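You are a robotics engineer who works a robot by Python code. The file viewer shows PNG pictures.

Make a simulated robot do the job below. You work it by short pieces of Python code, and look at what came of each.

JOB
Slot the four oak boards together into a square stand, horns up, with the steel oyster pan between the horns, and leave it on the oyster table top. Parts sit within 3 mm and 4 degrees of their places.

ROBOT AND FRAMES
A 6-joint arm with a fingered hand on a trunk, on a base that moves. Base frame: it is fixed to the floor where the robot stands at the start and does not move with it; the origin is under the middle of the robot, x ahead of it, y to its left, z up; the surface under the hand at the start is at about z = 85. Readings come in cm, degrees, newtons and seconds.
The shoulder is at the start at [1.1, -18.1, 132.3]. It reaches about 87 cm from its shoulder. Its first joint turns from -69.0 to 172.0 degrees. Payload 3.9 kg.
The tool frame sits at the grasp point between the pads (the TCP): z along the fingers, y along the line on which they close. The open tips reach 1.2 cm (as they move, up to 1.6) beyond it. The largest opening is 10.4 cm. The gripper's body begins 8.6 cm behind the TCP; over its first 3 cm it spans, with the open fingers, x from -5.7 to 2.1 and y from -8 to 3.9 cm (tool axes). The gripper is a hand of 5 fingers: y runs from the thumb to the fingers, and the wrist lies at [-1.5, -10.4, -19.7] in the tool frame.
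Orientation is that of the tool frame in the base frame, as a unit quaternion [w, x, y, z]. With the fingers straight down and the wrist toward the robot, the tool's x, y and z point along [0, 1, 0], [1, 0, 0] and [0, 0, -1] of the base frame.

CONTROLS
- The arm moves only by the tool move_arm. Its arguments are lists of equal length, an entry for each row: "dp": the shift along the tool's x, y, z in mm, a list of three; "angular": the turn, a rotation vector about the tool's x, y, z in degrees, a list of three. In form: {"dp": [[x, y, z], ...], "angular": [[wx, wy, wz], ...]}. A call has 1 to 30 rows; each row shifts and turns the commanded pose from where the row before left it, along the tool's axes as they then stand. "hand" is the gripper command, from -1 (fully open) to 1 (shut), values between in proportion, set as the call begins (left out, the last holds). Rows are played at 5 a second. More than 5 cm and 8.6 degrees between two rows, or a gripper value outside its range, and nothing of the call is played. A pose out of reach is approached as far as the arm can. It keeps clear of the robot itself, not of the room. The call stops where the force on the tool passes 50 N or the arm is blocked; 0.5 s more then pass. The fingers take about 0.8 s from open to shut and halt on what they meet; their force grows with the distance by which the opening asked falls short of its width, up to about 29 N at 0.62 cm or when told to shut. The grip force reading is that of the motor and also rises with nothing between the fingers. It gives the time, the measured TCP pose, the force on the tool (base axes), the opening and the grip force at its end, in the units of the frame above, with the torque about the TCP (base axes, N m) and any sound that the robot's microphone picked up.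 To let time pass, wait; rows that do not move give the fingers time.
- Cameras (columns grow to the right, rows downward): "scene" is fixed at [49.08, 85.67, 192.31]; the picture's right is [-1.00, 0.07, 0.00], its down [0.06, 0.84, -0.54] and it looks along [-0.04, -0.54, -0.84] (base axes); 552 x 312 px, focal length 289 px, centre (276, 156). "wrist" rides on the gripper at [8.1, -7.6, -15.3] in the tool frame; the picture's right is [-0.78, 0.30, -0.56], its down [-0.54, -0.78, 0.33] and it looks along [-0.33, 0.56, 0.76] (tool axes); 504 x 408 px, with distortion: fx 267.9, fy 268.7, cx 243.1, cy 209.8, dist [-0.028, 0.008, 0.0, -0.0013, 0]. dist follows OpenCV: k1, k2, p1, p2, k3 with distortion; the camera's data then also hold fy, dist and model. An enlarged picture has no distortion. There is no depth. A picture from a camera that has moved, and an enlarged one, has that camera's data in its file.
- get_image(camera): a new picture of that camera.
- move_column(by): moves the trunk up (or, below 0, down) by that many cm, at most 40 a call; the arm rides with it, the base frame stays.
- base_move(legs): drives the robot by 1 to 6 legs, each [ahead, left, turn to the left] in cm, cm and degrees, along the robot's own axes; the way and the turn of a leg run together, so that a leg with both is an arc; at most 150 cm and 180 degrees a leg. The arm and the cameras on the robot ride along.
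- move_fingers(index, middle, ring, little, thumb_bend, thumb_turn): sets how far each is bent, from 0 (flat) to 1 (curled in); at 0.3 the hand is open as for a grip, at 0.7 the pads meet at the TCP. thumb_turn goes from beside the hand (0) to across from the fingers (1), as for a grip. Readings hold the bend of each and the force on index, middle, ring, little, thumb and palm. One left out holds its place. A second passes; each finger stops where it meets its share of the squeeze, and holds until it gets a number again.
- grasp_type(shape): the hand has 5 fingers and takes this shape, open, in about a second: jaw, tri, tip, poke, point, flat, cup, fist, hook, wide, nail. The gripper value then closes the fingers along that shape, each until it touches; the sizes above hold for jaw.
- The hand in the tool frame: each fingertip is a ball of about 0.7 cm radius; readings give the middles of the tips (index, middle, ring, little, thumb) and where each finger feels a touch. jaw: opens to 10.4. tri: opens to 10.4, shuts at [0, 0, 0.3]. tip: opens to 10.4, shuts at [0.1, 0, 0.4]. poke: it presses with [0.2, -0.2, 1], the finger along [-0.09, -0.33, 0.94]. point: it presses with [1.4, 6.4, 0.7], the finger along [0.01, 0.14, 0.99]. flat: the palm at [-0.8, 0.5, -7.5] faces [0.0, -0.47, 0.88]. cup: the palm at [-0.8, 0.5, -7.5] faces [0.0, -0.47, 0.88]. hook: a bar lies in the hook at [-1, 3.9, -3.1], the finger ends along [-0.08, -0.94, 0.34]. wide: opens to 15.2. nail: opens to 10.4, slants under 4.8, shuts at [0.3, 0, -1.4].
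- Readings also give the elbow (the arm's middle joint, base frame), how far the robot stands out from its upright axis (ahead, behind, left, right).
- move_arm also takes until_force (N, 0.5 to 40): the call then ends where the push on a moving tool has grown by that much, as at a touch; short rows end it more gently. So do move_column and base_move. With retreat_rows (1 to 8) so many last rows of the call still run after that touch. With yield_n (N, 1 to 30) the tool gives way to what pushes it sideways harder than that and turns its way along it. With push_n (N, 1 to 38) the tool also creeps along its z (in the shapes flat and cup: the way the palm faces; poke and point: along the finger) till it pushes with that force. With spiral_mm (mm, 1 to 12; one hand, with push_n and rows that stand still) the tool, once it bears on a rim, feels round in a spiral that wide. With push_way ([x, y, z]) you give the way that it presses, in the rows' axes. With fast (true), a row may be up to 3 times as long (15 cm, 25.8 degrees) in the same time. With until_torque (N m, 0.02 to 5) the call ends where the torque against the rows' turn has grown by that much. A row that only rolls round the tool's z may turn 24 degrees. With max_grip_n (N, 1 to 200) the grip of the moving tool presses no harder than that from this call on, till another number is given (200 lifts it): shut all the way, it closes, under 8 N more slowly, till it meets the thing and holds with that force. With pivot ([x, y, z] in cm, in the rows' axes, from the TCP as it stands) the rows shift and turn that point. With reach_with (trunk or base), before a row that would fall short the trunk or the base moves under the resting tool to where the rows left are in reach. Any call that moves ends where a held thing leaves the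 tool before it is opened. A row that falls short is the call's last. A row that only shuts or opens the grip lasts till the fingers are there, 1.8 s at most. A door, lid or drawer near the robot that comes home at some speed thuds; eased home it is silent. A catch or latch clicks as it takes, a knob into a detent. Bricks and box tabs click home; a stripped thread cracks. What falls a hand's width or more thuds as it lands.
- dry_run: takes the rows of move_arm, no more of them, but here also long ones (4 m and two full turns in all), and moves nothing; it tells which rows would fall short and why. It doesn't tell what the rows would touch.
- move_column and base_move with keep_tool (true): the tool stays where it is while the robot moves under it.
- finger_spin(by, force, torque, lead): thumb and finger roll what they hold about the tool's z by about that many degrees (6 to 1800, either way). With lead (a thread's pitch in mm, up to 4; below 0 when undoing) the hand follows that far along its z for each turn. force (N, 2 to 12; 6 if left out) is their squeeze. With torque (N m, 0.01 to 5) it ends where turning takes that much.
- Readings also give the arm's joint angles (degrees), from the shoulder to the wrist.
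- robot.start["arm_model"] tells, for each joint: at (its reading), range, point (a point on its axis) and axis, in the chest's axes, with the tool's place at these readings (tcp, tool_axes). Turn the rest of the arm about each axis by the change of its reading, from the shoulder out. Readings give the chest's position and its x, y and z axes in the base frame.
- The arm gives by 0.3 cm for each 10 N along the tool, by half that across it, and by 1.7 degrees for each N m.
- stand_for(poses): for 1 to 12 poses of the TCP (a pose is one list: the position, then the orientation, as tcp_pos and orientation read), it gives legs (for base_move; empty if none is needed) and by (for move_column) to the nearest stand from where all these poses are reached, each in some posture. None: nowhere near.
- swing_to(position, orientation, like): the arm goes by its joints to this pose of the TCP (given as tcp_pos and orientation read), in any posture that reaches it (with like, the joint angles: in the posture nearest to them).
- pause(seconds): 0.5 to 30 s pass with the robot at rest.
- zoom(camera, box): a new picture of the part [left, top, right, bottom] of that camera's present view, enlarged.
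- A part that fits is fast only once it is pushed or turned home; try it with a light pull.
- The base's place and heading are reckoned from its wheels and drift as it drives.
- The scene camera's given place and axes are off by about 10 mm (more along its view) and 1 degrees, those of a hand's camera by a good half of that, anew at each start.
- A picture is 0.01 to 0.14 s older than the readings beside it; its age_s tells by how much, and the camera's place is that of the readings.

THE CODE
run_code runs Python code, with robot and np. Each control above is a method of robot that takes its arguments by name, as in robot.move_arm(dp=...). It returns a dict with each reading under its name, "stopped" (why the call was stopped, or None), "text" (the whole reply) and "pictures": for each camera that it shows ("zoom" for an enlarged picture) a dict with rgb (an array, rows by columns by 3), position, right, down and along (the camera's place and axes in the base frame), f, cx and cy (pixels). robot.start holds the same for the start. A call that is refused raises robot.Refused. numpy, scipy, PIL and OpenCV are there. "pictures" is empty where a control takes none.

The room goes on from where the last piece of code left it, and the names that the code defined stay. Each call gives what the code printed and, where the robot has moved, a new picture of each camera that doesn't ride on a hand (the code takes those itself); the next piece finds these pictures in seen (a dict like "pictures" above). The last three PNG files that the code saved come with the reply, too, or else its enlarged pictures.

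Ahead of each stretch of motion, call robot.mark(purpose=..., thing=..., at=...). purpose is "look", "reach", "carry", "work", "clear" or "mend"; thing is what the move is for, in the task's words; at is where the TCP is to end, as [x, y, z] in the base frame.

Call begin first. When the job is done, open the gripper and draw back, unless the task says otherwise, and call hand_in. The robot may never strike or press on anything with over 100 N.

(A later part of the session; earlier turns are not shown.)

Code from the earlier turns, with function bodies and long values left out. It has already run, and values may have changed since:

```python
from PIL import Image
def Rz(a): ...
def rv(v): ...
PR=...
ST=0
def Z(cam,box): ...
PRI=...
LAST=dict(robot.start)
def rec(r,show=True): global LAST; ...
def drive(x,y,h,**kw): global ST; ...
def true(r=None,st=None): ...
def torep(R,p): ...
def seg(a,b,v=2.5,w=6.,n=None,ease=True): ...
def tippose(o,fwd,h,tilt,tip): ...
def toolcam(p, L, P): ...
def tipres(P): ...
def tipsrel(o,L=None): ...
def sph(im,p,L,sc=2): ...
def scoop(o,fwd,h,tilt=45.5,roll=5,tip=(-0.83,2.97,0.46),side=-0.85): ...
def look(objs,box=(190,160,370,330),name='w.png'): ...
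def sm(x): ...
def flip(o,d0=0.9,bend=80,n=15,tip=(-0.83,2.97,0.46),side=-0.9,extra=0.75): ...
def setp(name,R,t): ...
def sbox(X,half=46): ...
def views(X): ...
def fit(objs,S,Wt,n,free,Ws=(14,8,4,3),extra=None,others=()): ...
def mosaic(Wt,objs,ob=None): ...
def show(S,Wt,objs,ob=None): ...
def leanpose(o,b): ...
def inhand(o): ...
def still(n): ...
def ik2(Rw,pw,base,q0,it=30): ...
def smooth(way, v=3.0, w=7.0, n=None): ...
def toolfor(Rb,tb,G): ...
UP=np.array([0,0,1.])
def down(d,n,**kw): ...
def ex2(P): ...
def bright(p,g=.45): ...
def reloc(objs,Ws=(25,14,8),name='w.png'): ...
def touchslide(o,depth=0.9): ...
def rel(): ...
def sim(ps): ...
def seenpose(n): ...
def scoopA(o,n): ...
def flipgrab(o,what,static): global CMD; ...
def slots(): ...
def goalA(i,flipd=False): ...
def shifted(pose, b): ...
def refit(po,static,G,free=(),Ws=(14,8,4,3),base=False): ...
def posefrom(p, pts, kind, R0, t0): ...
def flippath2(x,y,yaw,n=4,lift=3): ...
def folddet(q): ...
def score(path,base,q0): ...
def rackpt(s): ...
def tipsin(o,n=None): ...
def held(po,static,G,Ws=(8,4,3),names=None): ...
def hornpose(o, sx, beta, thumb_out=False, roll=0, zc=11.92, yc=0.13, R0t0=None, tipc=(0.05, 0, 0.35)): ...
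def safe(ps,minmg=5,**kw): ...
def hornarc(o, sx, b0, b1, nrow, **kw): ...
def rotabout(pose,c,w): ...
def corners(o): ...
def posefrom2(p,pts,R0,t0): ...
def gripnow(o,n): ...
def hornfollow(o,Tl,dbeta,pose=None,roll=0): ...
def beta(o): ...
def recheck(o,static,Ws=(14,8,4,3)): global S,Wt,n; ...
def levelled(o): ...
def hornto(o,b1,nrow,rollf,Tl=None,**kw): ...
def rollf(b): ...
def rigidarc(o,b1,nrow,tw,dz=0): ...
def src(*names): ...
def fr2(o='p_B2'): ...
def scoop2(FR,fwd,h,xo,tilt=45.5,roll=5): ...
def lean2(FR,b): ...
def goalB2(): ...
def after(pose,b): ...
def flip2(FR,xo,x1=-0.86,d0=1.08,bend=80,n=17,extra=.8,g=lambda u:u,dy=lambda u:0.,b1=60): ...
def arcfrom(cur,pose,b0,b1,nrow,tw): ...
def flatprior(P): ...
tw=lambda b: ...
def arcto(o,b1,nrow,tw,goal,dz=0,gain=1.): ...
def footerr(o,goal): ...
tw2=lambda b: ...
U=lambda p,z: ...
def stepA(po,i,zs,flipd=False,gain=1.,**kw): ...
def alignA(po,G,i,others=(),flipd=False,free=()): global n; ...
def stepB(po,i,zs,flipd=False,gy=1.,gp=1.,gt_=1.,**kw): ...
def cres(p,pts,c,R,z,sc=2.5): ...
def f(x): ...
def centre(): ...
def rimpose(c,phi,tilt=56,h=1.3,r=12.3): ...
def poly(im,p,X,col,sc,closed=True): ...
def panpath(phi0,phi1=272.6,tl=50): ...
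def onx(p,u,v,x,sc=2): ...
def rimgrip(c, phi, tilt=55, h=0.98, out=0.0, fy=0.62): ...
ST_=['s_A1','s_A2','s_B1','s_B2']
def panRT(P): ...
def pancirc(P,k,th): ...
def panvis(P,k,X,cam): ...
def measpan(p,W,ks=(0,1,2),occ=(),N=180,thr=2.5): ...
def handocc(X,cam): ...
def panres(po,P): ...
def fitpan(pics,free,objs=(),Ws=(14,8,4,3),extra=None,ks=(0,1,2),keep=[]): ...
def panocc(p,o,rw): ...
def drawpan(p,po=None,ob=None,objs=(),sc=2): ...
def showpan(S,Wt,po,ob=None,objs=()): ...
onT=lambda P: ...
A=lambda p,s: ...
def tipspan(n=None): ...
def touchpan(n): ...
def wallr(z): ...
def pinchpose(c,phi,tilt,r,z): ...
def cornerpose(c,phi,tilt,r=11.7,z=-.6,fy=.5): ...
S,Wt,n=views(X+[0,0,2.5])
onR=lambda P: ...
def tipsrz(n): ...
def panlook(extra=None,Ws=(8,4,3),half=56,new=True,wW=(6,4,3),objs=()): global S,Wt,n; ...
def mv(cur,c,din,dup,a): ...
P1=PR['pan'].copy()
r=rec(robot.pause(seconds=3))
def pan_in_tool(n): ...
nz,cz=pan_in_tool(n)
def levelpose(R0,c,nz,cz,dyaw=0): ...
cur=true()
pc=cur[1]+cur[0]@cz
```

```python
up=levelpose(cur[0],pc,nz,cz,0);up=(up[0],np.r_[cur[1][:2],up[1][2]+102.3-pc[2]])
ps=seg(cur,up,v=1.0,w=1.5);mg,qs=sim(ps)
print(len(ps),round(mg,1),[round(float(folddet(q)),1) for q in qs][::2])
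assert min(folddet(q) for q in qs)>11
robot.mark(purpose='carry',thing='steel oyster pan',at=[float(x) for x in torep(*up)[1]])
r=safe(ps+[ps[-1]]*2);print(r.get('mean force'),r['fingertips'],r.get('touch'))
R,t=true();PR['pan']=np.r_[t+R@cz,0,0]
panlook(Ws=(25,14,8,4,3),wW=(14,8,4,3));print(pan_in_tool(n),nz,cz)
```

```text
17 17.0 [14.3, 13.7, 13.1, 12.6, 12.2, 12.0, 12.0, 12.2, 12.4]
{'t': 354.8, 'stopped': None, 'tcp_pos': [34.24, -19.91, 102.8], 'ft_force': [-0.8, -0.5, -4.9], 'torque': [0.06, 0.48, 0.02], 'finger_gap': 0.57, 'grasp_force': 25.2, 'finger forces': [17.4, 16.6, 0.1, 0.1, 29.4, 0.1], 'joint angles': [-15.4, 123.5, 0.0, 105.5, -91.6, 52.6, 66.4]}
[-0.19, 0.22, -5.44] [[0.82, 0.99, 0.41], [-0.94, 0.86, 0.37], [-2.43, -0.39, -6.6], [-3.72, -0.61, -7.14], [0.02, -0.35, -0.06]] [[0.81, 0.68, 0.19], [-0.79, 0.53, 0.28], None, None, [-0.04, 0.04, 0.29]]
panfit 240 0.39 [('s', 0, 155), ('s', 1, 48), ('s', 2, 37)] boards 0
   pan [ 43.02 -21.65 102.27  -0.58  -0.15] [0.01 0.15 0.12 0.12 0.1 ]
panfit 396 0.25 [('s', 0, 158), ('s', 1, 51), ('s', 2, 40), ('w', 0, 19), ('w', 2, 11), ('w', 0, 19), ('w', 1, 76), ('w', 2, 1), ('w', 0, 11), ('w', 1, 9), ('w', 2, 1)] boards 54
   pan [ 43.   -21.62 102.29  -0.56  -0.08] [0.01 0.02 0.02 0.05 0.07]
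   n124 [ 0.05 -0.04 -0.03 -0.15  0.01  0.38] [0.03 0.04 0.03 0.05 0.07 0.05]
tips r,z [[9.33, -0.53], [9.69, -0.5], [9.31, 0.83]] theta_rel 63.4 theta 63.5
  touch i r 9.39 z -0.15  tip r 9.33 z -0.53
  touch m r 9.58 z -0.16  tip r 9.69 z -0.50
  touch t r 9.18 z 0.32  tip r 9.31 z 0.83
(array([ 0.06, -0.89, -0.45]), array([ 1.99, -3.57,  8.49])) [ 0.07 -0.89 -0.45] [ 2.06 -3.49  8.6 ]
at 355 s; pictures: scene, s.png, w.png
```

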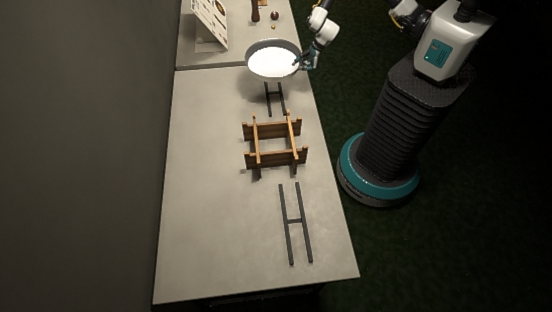

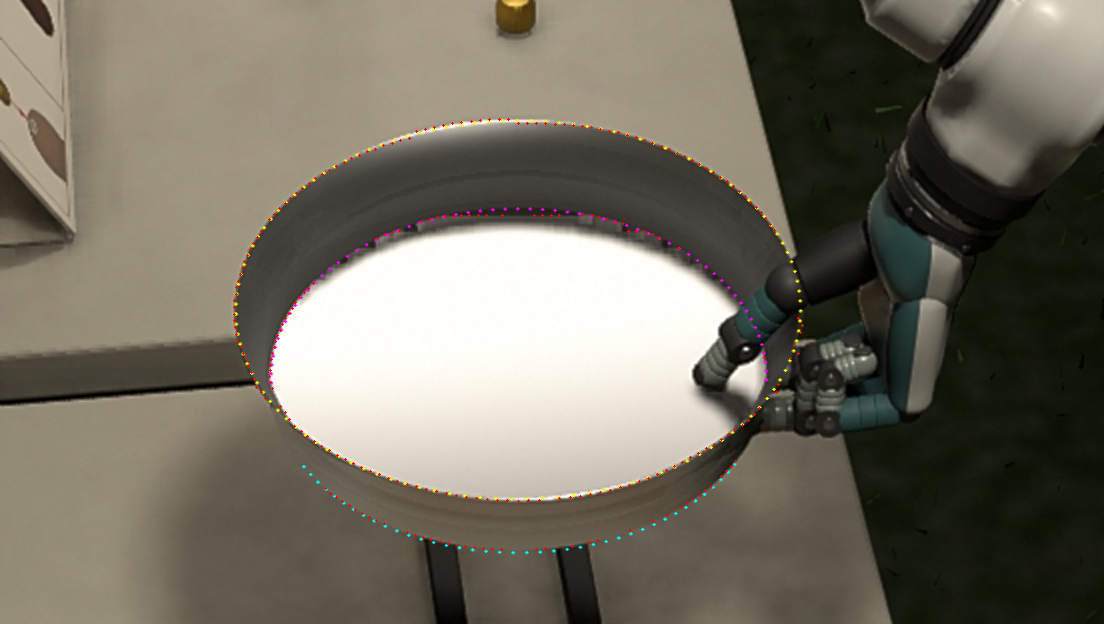

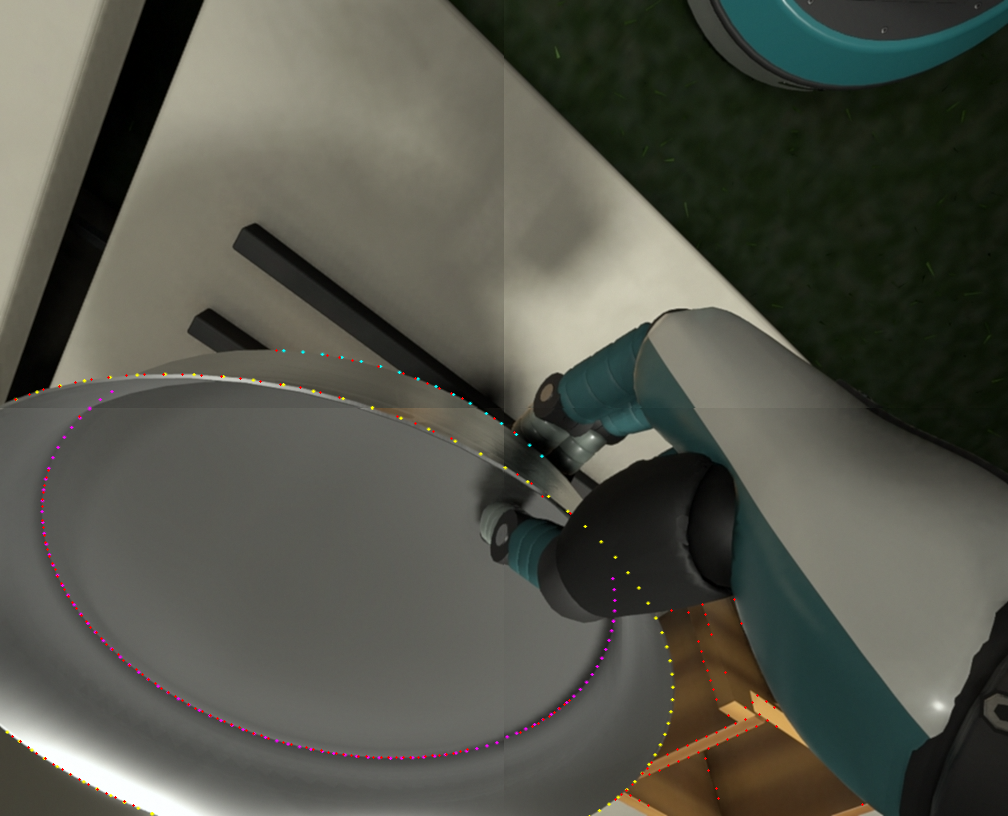

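```python
nz,cz=pan_in_tool(n);C=centre();cur=true()
x0,y0,h0=LAST['robot x, y, heading'];h1=h0+10
b=np.array([x0,y0,h1])
for i in range(4):
    R,t=after(cur,b);e=C[:2]-(t+R@cz)[:2];b[:2]+=e
print(b,after(cur,b)[1])
robot.mark(purpose='carry',thing='steel oyster pan',at=[float(x) for x in torep(*after(cur,b))[1]])
r=drive(*b,until_force=10);print(r['stopped'],r['fingertips'],r.get('touch'))
R,t=true();PR['pan']=np.r_[t+R@cz,0,0];print(PR['pan'])
X=PR['pan'][:3];S,Wt,n=views(X+[0,0,2.5]);S=[Z('scene',sbox(X+[-2,0,-3],70))];PR[n]=np.zeros(6)
po,ob=fitpan(S,['pan'],Ws=(25,14,8,4,3))
k='b%d'%ST;PRI[k]=(PR[k].copy(),np.array([1.5,1.5,1.0]))
po,ob=fitpan(S+Wt,['pan',k,n],objs=ST_,Ws=(14,8,4,3));showpan(S[0],Wt,po,ob,objs=ST_);tipsrz(n);touchpan(n);print(pan_in_tool(n),C)
```

```text
[-29.36  10.96  50.3 ] [ 36.07  15.61 102.8 ]
{'t': 360.1, 'stopped': None, 'tcp_pos': [35.86, 15.45, 102.78], 'ft_force': [-0.3, 0.2, -5.2], 'torque': [0.0, 0.51, 0.0], 'finger_gap': 0.57, 'grasp_force': 24.8, 'finger forces': [17.5, 16.2, 0.0, 0.0, 29.4, 0.0], 'joint angles': [-15.3, 123.3, 0.0, 105.5, -91.7, 52.7, 66.3]}
base [-29.15, 10.64, 50.2]
None [[0.82, 0.99, 0.41], [-0.92, 0.79, 0.38], [-2.43, -0.39, -6.6], [-3.72, -0.61, -7.14], [0.02, -0.35, -0.06]] [[0.81, 0.58, 0.14], [-0.78, 0.53, 0.17], None, None, [0.02, 0.09, 0.24]]
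[ 45.37  15.32 102.31   0.     0.  ]
panfit 276 0.22 [('s', 0, 150), ('s', 1, 87), ('s', 2, 39)] boards 0
   pan [ 45.19  15.8  102.46  -0.12   0.03] [0.01 0.08 0.1  0.13 0.14]
panfit 443 0.2 [('s', 0, 157), ('s', 1, 94), ('s', 2, 39), ('w', 0, 15), ('w', 2, 12), ('w', 0, 19), ('w', 1, 83), ('w', 0, 12), ('w', 1, 11), ('w', 2, 1)] boards 169
   pan [ 45.2   15.63 102.28  -0.48   0.07] [0.01 0.01 0.02 0.06 0.07]
   b18 [-0.14 -0.14 -0.43] [0.09 0.09 0.13]
   n125 [-0.    0.    0.05 -0.04  0.06  0.01] [0.08 0.08 0.03 0.06 0.06 0.12]
tips r,z [[9.44, -0.5], [9.72, -0.42], [9.4, 0.85]] theta_rel 63.5 theta 63.4
  touch i r 9.50 z -0.02  tip r 9.44 z -0.50
  touch m r 9.76 z -0.08  tip r 9.72 z -0.42
  touch t r 9.32 z 0.33  tip r 9.40 z 0.85
(array([ 0.06, -0.89, -0.45]), array([ 1.86, -3.59,  8.61])) [45.48 15.6  85.03]
at 360 s; pictures: scene, s.png, w.png
```

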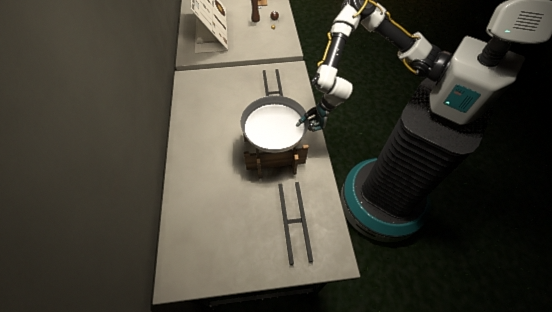

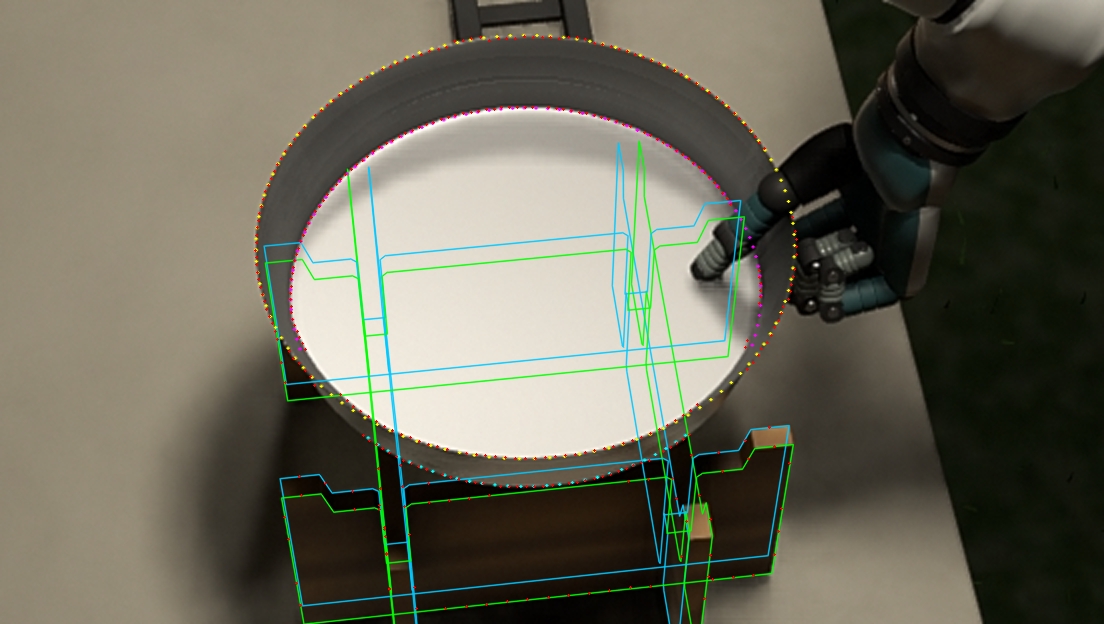

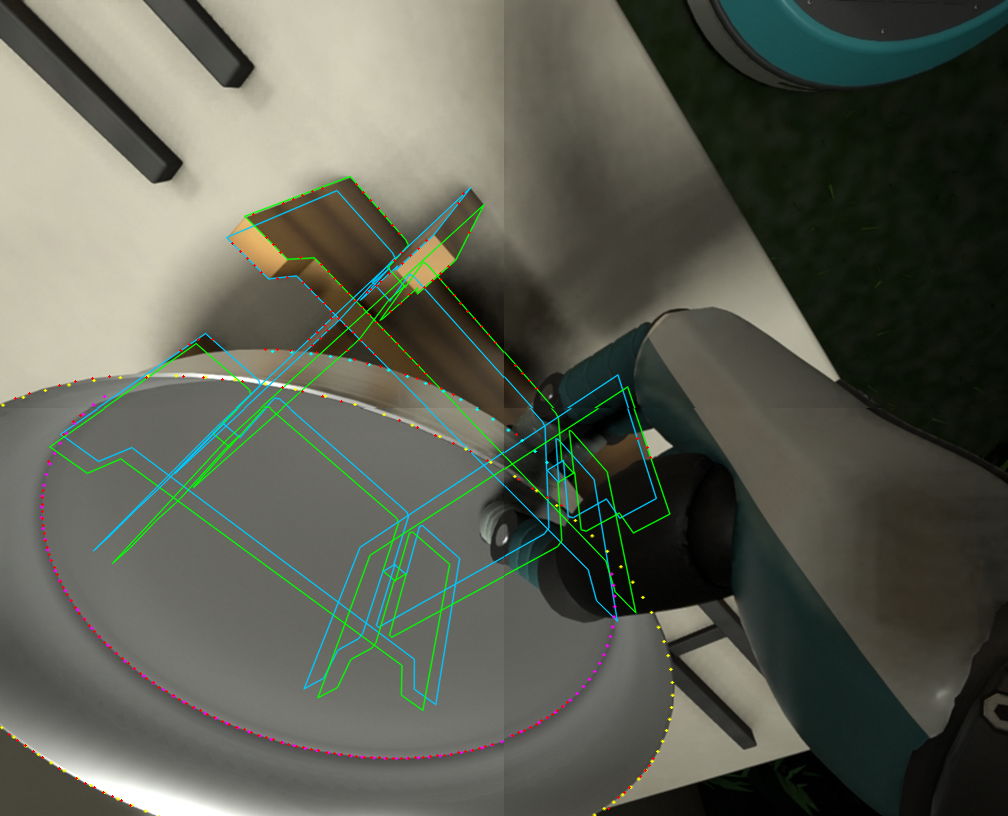

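```python
def pantarget(c,n,lev=1.):
    # commanded (true-frame) pose that puts the pan at c, level
    Rs,ts=seenpose(n);nz,cz=pan_in_tool(n);Rg,tg=levelpose(Rs,c,nz,cz);R,t=true()
    dR=Rg@Rs.T;return dR@R,t+(tg-ts)
cur=true();g=pantarget([C[0],C[1],96.95],n)
way=[cur,U(g,2.5),g];ps=smooth(way,v=.6,w=1.)
print(len(ps),sim(ps)[0],min(folddet(q) for q in sim(ps)[1]))
robot.mark(purpose='carry',thing='steel oyster pan',at=[float(x) for x in torep(*U(g,-.9))[1]])
nz,cz=pan_in_tool(n)
r=safe(ps+[ps[-1]]*2,until_force=3);print(r.get('mean force'),r['fingertips'],r.get('touch'))
def standlook(guess=None,Ws=(8,4,3),extra=None,freeb=False):
    global n,S,Wt
    if guess is not None: PR['pan']=np.array(guess,float)
    X=PR['pan'][:3];S,Wt,n=views(X+[0,0,2.5]);S=[Z('scene',sbox(X+[-2,0,-1],70))];PR[n]=np.zeros(6)
    po,ob=fitpan(S,['pan'],Ws=Ws,extra=extra)
    po,ob=fitpan(S+Wt,['pan',n],objs=ST_,Ws=(8,4,3),extra=extra);showpan(S[0],Wt,po,ob,objs=());tipsrz(n);touchpan(n);print('off centre',PR['pan'][:2]-centre()[:2],'z',PR['pan'][2]-96.01)
R,t=true();standlook(np.r_[t+R@cz,0,0],Ws=(14,8,4,3))
```

```text
12 20.911525340389783 12.116705692640613
{'t': 363.1, 'stopped': None, 'tcp_pos': [35.99, 15.59, 97.52], 'ft_force': [0.3, 0.8, -5.1], 'torque': [-0.01, 0.51, -0.01], 'finger_gap': 0.57, 'grasp_force': 25.1, 'finger forces': [17.5, 16.4, 0.1, 0.0, 29.4, 0.0], 'joint angles': [-25.0, 125.1, 0.0, 104.8, -96.8, 44.5, 73.6]}
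[-0.08, 0.13, -5.78] [[0.82, 0.99, 0.41], [-0.92, 0.79, 0.38], [-2.43, -0.39, -6.6], [-3.72, -0.61, -7.14], [0.02, -0.35, -0.06]] [[0.8, 0.54, 0.16], [-0.82, 0.53, 0.24], None, None, [-0.03, 0.16, 0.35]]
panfit 276 0.18 [('s', 0, 149), ('s', 1, 91), ('s', 2, 36)] boards 0
   pan [45.38 15.69 97.07  0.22 -0.2 ] [0.01 0.09 0.11 0.14 0.15]
panfit 435 0.15 [('s', 0, 152), ('s', 1, 94), ('s', 2, 38), ('w', 0, 14), ('w', 1, 1), ('w', 2, 9), ('w', 0, 21), ('w', 1, 80), ('w', 2, 1), ('w', 0, 13), ('w', 1, 11), ('w', 2, 1)] boards 154
   pan [45.39 15.59 96.98 -0.08 -0.12] [0.01 0.01 0.01 0.06 0.07]
   n126 [ 0.05 -0.01  0.05 -0.07  0.02 -0.07] [0.02 0.02 0.02 0.05 0.06 0.05]
tips r,z [[9.41, -0.42], [9.72, -0.34], [9.38, 0.94]] theta_rel 63.4 theta 63.5
  touch i r 9.44 z 0.09  tip r 9.41 z -0.42
  touch m r 9.70 z -0.04  tip r 9.72 z -0.34
  touch t r 9.25 z 0.29  tip r 9.38 z 0.94
off centre [-0.09 -0.01] z 0.9707626191483456
at 363 s; pictures: scene, s.png, w.png
```

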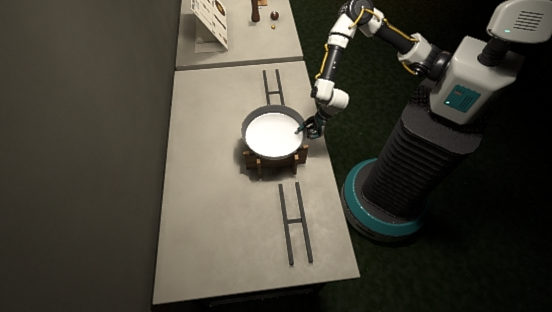

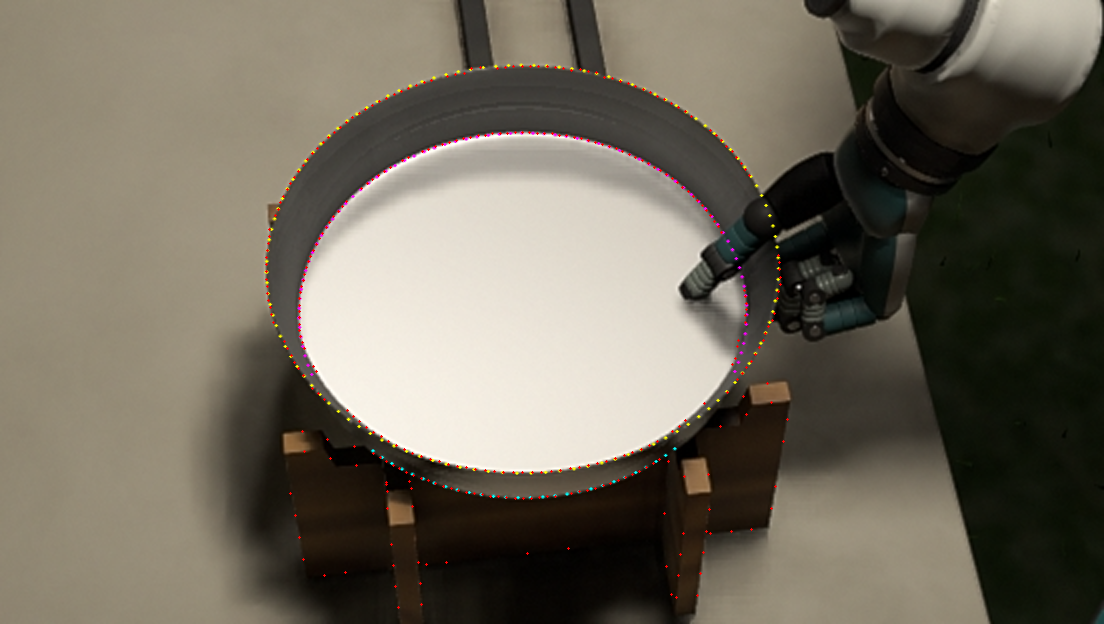

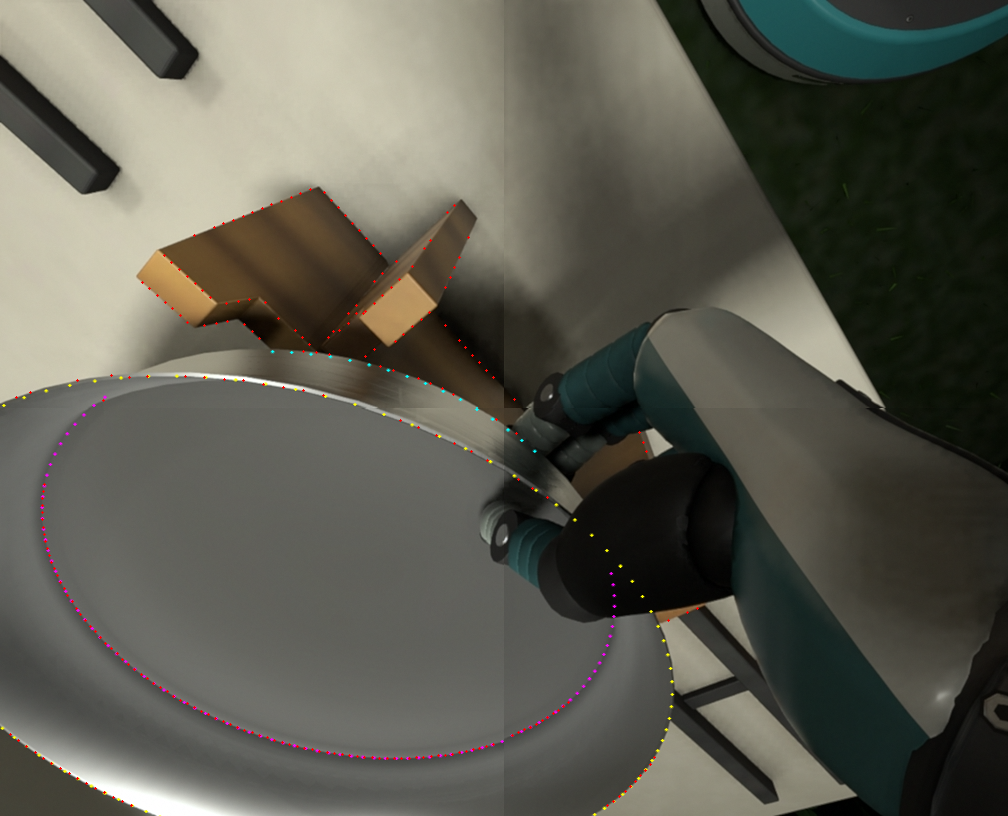

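```python
cur=true();nz,cz=pan_in_tool(n)
g=(cur[0],cur[1]+np.r_[C[:2]-PR['pan'][:2],96.01-PR['pan'][2]-.06])
ps=smooth([cur,(g[0],g[1]+UP*.45),g],n=8)
robot.mark(purpose='carry',thing='steel oyster pan',at=[float(x) for x in torep(*g)[1]])
r=safe(ps+[ps[-1]]*3,until_force=7);print(r.get('mean force'),r['fingertips'],r.get('touch'))
standlook([C[0],C[1],96.01,0,0])
```

```text
{'t': 365.9, 'stopped': "stopped in row 11: the force on the tool changed by as much as was asked; the commanded pose now lies on the row's line, as far along as the tool got", 'tcp_pos': [36.04, 15.54, 96.5], 'ft_force': [1.4, -0.3, -2.0], 'torque': [-0.02, 0.46, -0.04], 'finger_gap': 0.55, 'grasp_force': 24.4, 'finger forces': [17.0, 16.2, 0.0, 0.1, 31.9, 0.0], 'joint angles': [-27.1, 126.2, 0.0, 104.3, -97.3, 42.7, 75.1]}
[0.86, -0.43, 0.97] [[0.8, 0.88, 0.44], [-0.92, 0.79, 0.38], [-2.43, -0.39, -6.6], [-3.72, -0.61, -7.14], [-0.03, -0.38, 0.11]] [[0.82, 0.52, 0.22], [-0.84, 0.56, 0.23], None, None, [0.03, -0.11, 0.36]]
panfit 284 0.22 [('s', 0, 154), ('s', 1, 93), ('s', 2, 37)] boards 0
   pan [45.43 15.74 96.26  0.28 -0.5 ] [0.01 0.09 0.11 0.14 0.15]
panfit 438 0.17 [('s', 0, 152), ('s', 1, 98), ('s', 2, 38), ('w', 0, 10), ('w', 1, 1), ('w', 2, 10), ('w', 0, 18), ('w', 1, 82), ('w', 2, 1), ('w', 0, 15), ('w', 1, 12), ('w', 2, 1)] boards 166
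   pan [45.44 15.63 96.15 -0.02 -0.42] [0.01 0.01 0.01 0.06 0.07]
   n127 [ 0.06 -0.04  0.05 -0.12  0.07 -0.05] [0.02 0.02 0.02 0.05 0.06 0.05]
tips r,z [[9.36, -0.49], [9.71, -0.49], [9.23, 0.73]] theta_rel 63.0 theta 63.5
  touch i r 9.39 z -0.07  tip r 9.36 z -0.49
  touch m r 9.72 z -0.21  tip r 9.71 z -0.49
  touch t r 9.11 z 0.38  tip r 9.23 z 0.73
off centre [-0.04  0.03] z 0.13948081335681195
at 366 s; pictures: scene, s.png, w.png
```

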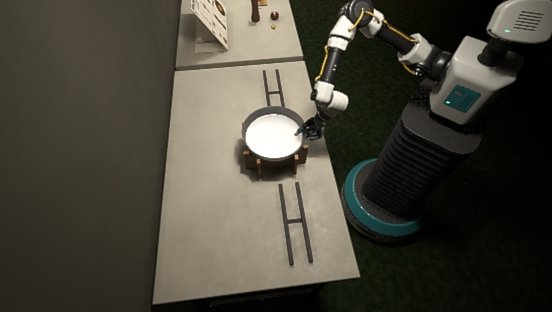

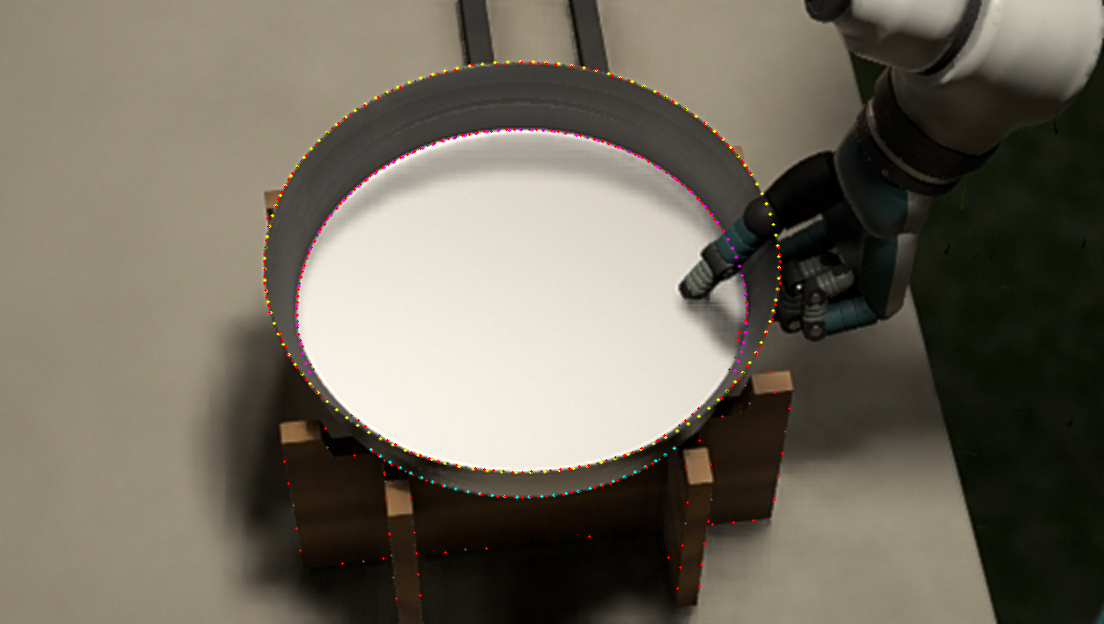

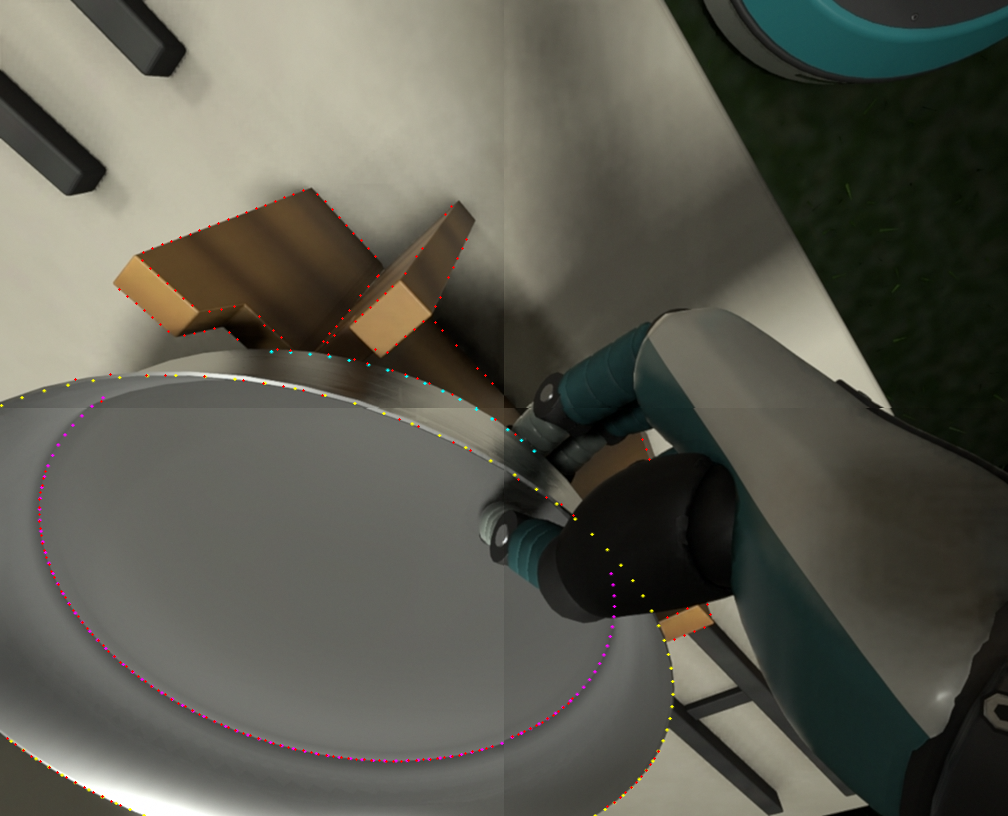

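```python
robot.mark(purpose='clear',thing='steel oyster pan',at=LAST['tcp_pos'])
r=rec(robot.move_arm(**still(3),hand=1,max_grip_n=4));print(r.get('mean force'),r['fingertips'])
r=rec(robot.move_arm(**still(4),hand=-1));print(r.get('mean force'),r['fingertips'],r.get('touch'),r.get('sound'))
standlook([C[0],C[1],96.05,0,0])
```

```text
{'t': 367.0, 'stopped': None, 'tcp_pos': [36.02, 15.52, 96.53], 'ft_force': [-0.3, -0.1, -1.2], 'torque': [-0.08, 0.32, 0.03], 'finger_gap': 0.54, 'grasp_force': 4.1, 'finger forces': [5.3, 4.4, 0.1, 0.0, 8.7, 0.0], 'joint angles': [-27.2, 126.3, 0.0, 104.5, -97.8, 42.6, 75.7]}
[0.03, -0.15, -2.15] [[0.91, 1.11, 0.35], [-0.93, 0.97, 0.41], [-2.43, -0.39, -6.6], [-3.69, -0.49, -7.01], [0.0, -0.75, 0.21]]
{'t': 369.7, 'stopped': None, 'tcp_pos': [36.01, 15.54, 96.53], 'ft_force': [-0.1, -0.2, 1.0], 'torque': [-0.02, 0.0, 0.01], 'finger_gap': 10.36, 'grasp_force': 0.1, 'finger forces': [0.1, 0.0, 0.0, 0.0, 0.0, 0.1], 'joint angles': [-27.2, 126.4, 0.0, 104.4, -97.5, 42.6, 75.4]}
[0.0, -0.14, -0.41] [[0.87, 5.89, 0.32], [-0.83, 5.86, 0.44], [-2.49, -0.7, -5.64], [-3.63, -0.79, -6.21], [0.0, -5.99, 0.22]] None None
panfit 284 0.23 [('s', 0, 157), ('s', 1, 91), ('s', 2, 36)] boards 0
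   pan [45.38 15.37 96.16  0.22 -0.18] [0.01 0.09 0.11 0.14 0.15]
panfit 437 0.18 [('s', 0, 158), ('s', 1, 91), ('s', 2, 35), ('w', 0, 19), ('w', 1, 2), ('w', 2, 15), ('w', 0, 18), ('w', 1, 73), ('w', 0, 14), ('w', 1, 11), ('w', 2, 1)] boards 163
   pan [45.37 15.26 96.05  0.05 -0.14] [0.01 0.01 0.01 0.05 0.07]
   n128 [ 0.   -0.05  0.07 -0.19  0.1  -0.09] [0.02 0.02 0.02 0.04 0.06 0.05]
tips r,z [[11.63, -4.81], [11.77, -4.95], [6.87, 5.78]] theta_rel 63.5 theta 63.7
off centre [-0.11 -0.34] z 0.03720530255054655
at 370 s; pictures: scene, s.png, w.png
```

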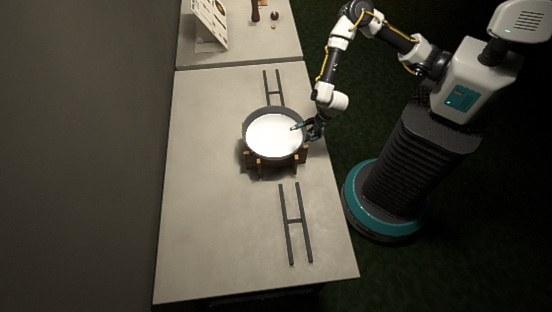

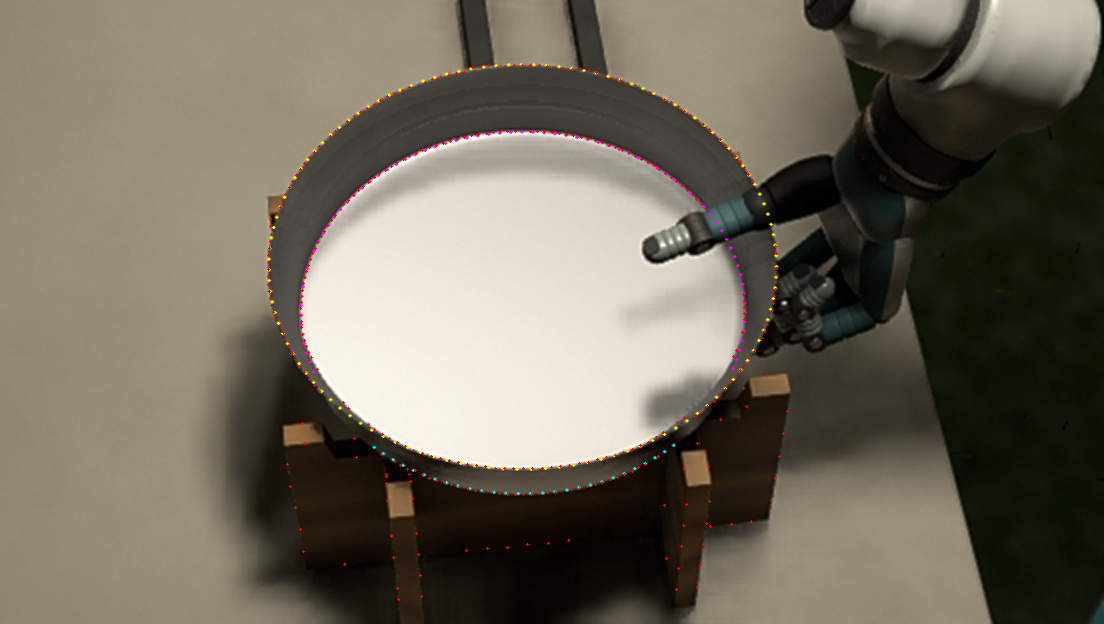

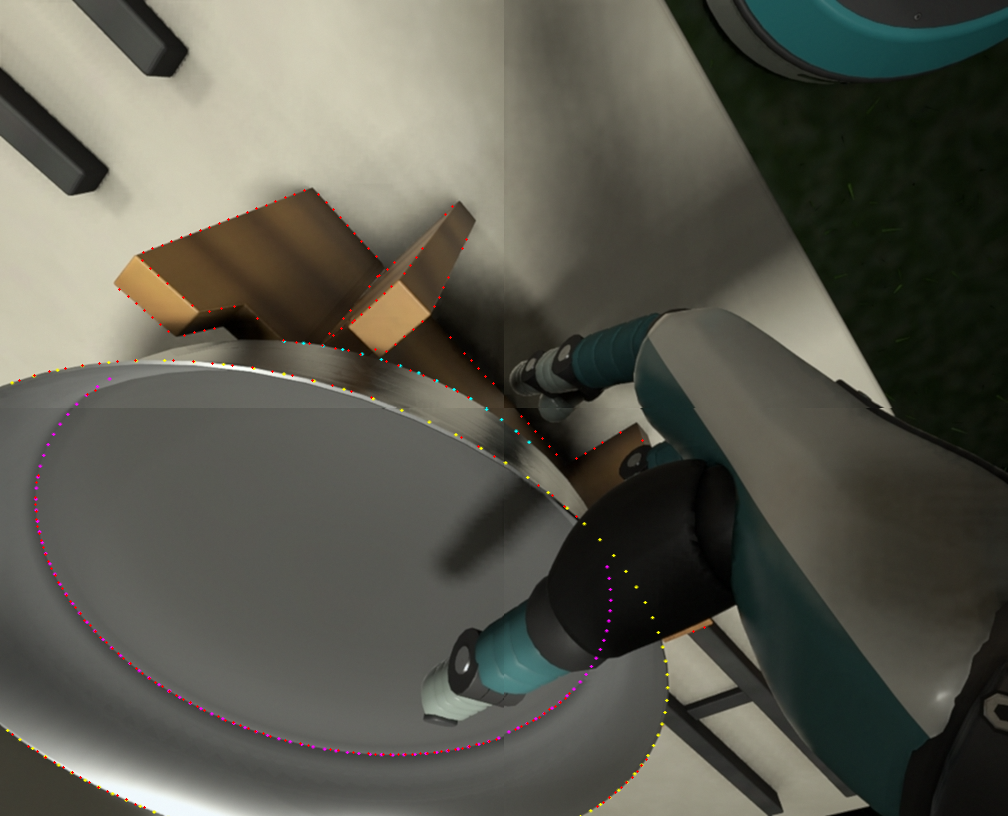

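```python
saved={k:PR[k].copy() for k in ST_}
onS=lambda P:np.r_[(P['pan'][2]-96.02)/.03,P['pan'][3:]/.05]
def fullfit(S,Wt,n):
    for o in ST_: PRI[o]=(saved[o].copy(),np.array([.15,.15,.5]))
    po,ob=fitpan(S+Wt,['pan',n]+ST_,objs=ST_,Ws=(4,3),extra=onS)
    print('centre',centre()[:2],'off',(PR['pan'][:2]-centre()[:2]).round(3));return po,ob
X=PR['pan'][:3]
S4=[Z('scene',sbox(X+d,40)) for d in(np.array([-8,8,-4]),np.array([8,8,-4]),np.array([-8,-6,2]),np.array([8,-6,2]))]
po,ob=fullfit(S4,Wt,n)
t=[drawpan(p,po,ob,(),1) for p in S4];Image.fromarray(np.vstack([np.hstack([t[3],t[2]]),np.hstack([t[1],t[0]])])).save('s.png')
po,ob=fullfit(S4,[],n)
```

```text
panfit 602 0.24 [('s', 0, 46), ('s', 1, 8), ('s', 2, 36), ('s', 0, 48), ('s', 1, 7), ('s', 2, 33), ('s', 0, 64), ('s', 1, 63), ('s', 0, 68), ('s', 1, 70), ('w', 0, 18), ('w', 1, 2), ('w', 2, 13), ('w', 0, 19), ('w', 1, 80), ('w', 0, 16), ('w', 1, 10), ('w', 2, 1)] boards 234
   pan [45.36 15.27 96.05  0.07 -0.04] [0.01 0.01 0.02 0.03 0.04]
   n128 [ 0.03 -0.06  0.07 -0.12  0.16 -0.06] [0.02 0.03 0.02 0.04 0.04 0.09]
   s_A1 [ 53.04  16.03 -87.05] [0.04 0.15 0.21]
   s_A2 [37.98 15.27 92.33] [0.01 0.02 0.08]
   s_B1 [45.16 23.12  2.74] [0.01 0.02 0.09]
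   s_B2 [45.78  8.09  2.75] [0.04 0.03 0.16]
centre [45.49 15.63] off [-0.13 -0.36]
panfit 447 0.31 [('s', 0, 46), ('s', 1, 9), ('s', 2, 35), ('s', 0, 47), ('s', 1, 7), ('s', 2, 35), ('s', 0, 63), ('s', 1, 64), ('s', 0, 71), ('s', 1, 70)] boards 130
   pan [45.36 15.26 96.03  0.07 -0.02] [0.01 0.02 0.03 0.03 0.04]
   n128 [0. 0. 0. 0. 0. 0.] [0.08 0.08 0.08 0.12 0.12 0.12]
   s_A1 [ 53.03  16.03 -87.08] [0.04 0.15 0.18]
   s_A2 [37.96 15.26 92.25] [0.07 0.09 0.35]
   s_B1 [45.16 23.12  2.75] [0.01 0.02 0.1 ]
   s_B2 [45.79  8.1   2.74] [0.15 0.1  0.42]
centre [45.49 15.63] off [-0.12 -0.37]
at 370 s; pictures: s.png
```

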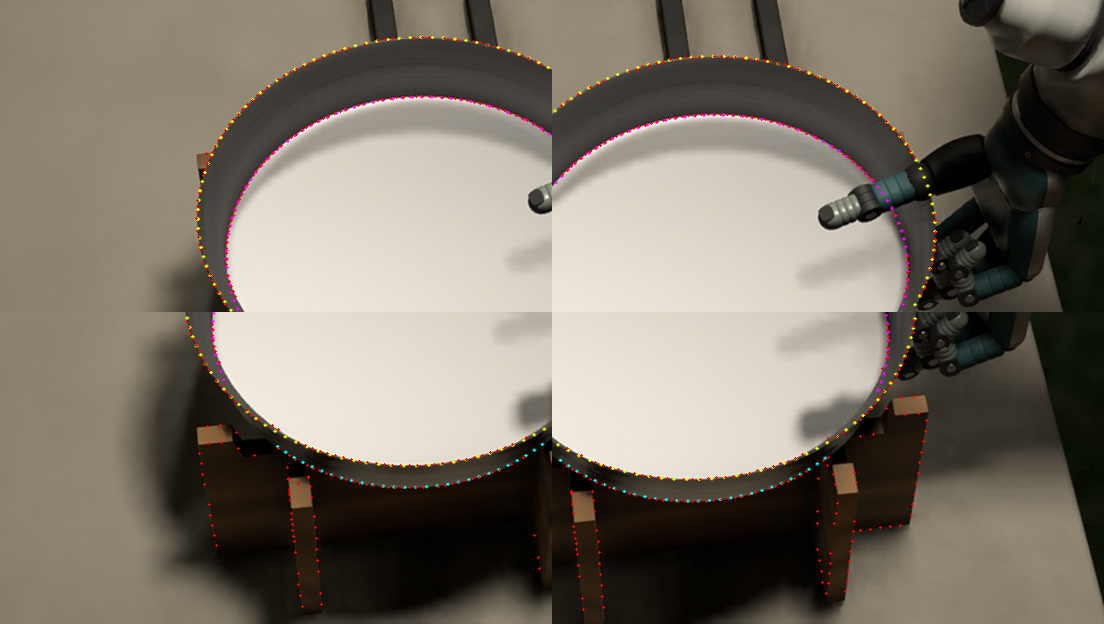

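```python
robot.mark(purpose='mend',thing='steel oyster pan',at=LAST['tcp_pos'])
r=rec(robot.move_fingers(thumb_bend=0.75));print(r['fingertips'],r.get('touch'),r['bend'])
standlook([45.36,15.27,96.03,0,0],extra=onS)
```

```text
{'t': 371.0, 'stopped': None, 'tcp_pos': [36.01, 15.54, 96.53], 'ft_force': [-0.3, -0.7, -0.3], 'torque': [0.02, 0.0, 0.04], 'finger_gap': 8.2, 'grasp_force': 0.1, 'finger forces': [0.0, 0.1, 0.1, 0.1, 0.0, 0.0], 'joint angles': [-27.2, 126.3, 0.0, 104.4, -97.5, 42.6, 75.4]}
[[0.87, 5.89, 0.32], [-0.83, 5.86, 0.44], [-2.49, -0.7, -5.64], [-3.64, -0.84, -6.09], [0.18, -3.72, 0.55]] None [0.3, 0.3, 0.95, 0.96, 0.34, 0.98]
panfit 282 0.23 [('s', 0, 150), ('s', 1, 95), ('s', 2, 37)] boards 0
   pan [45.37 15.25 96.02  0.01 -0.01] [0.01 0.03 0.03 0.04 0.05]
panfit 443 0.17 [('s', 0, 154), ('s', 1, 93), ('s', 2, 36), ('w', 0, 18), ('w', 1, 2), ('w', 2, 13), ('w', 0, 20), ('w', 1, 82), ('w', 0, 14), ('w', 1, 10), ('w', 2, 1)] boards 164
   pan [45.36 15.25 96.03  0.04 -0.03] [0.01 0.01 0.01 0.04 0.04]
   n129 [ 0.02 -0.04  0.07 -0.17  0.19 -0.16] [0.01 0.01 0.02 0.04 0.04 0.04]
tips r,z [[11.61, -4.82], [11.75, -4.97], [7.42, 3.61]] theta_rel 63.6 theta 63.6
off centre [-0.12 -0.37] z 0.017902521295155793
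at 371 s; pictures: scene, s.png, w.png
```

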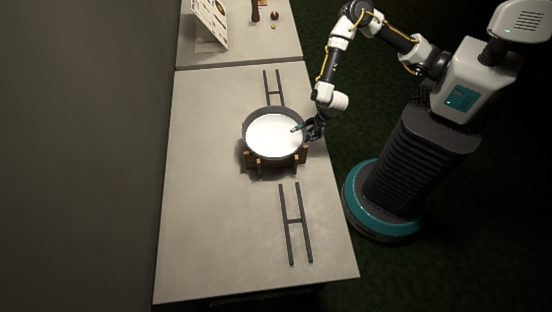

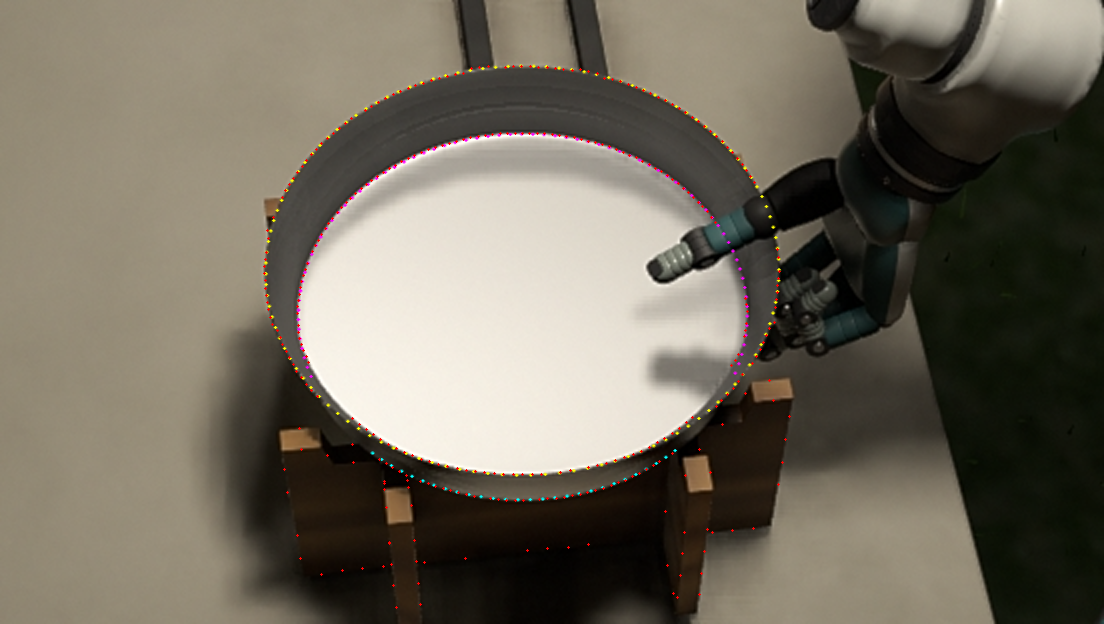

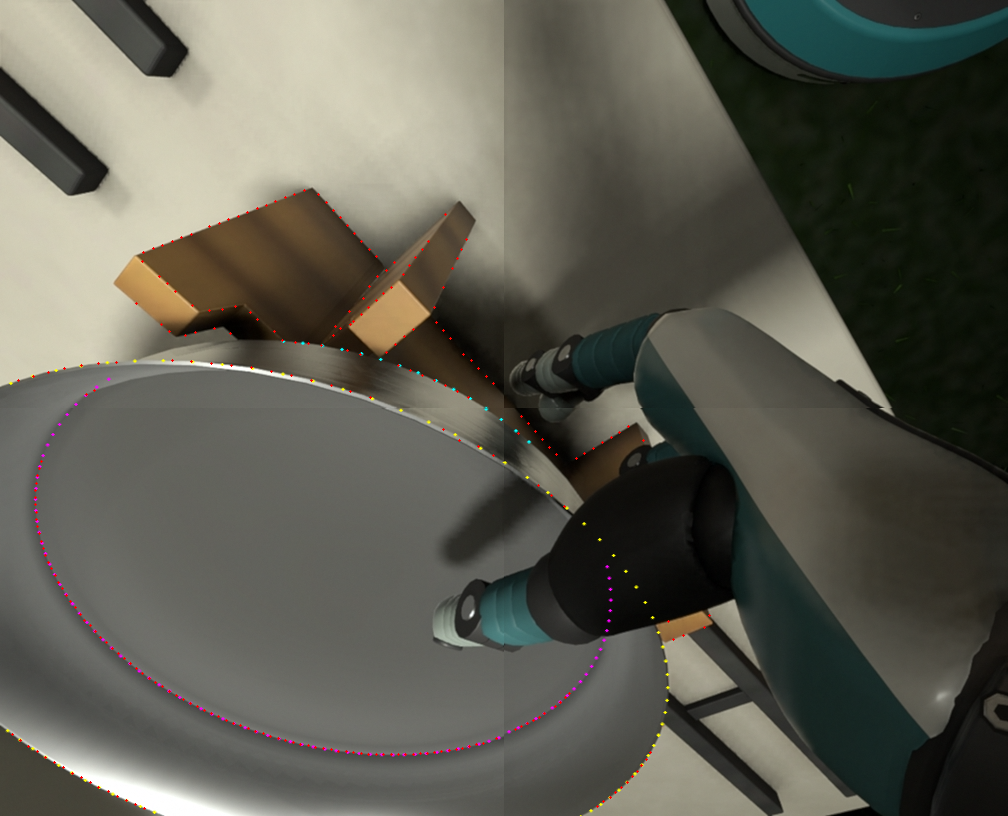

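```python
r=rec(robot.pause(seconds=1.5));print(r.get('mean force'),r['fingertips'],r.get('touch'),r['bend'])
standlook([45.36,15.27,96.03,0,0],extra=onS)
```

```text
{'t': 372.5, 'stopped': None, 'tcp_pos': [36.16, 15.57, 96.62], 'ft_force': [3.5, 0.5, 4.6], 'torque': [-0.05, 0.29, 0.03], 'finger_gap': 6.18, 'grasp_force': 3.0, 'finger forces': [0.0, 0.0, 0.0, 0.1, 6.2, 0.0], 'joint angles': [-27.0, 126.3, 0.0, 104.0, -96.6, 42.8, 74.4]}
[1.05, -0.01, 1.84] [[0.87, 5.89, 0.32], [-0.83, 5.86, 0.44], [-2.49, -0.7, -5.64], [-3.64, -0.84, -6.09], [0.46, -1.78, 0.58]] [None, None, None, None, [0.39, -1.9, -4.95]] [0.3, 0.3, 0.95, 0.96, 0.72, 0.99]
panfit 288 0.22 [('s', 0, 160), ('s', 1, 91), ('s', 2, 37)] boards 0
   pan [45.33 15.24 96.02  0.02 -0.01] [0.01 0.03 0.03 0.04 0.05]
panfit 446 0.16 [('s', 0, 156), ('s', 1, 90), ('s', 2, 36), ('w', 0, 21), ('w', 1, 2), ('w', 2, 15), ('w', 0, 17), ('w', 1, 83), ('w', 0, 15), ('w', 1, 10), ('w', 2, 1)] boards 166
   pan [45.33 15.26 96.04  0.03 -0.01] [0.01 0.01 0.01 0.04 0.04]
   n130 [ 0.03  0.02  0.1  -0.16  0.12 -0.1 ] [0.01 0.01 0.01 0.04 0.04 0.04]
tips r,z [[11.41, -4.7], [11.56, -4.84], [7.92, 2.0]] theta_rel 63.4 theta 63.5
  touch t r 12.76 z 4.57  tip r 7.92 z 2.00
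off centre [-0.16 -0.37] z 0.027768666816072596
at 373 s; pictures: scene, s.png, w.png
```

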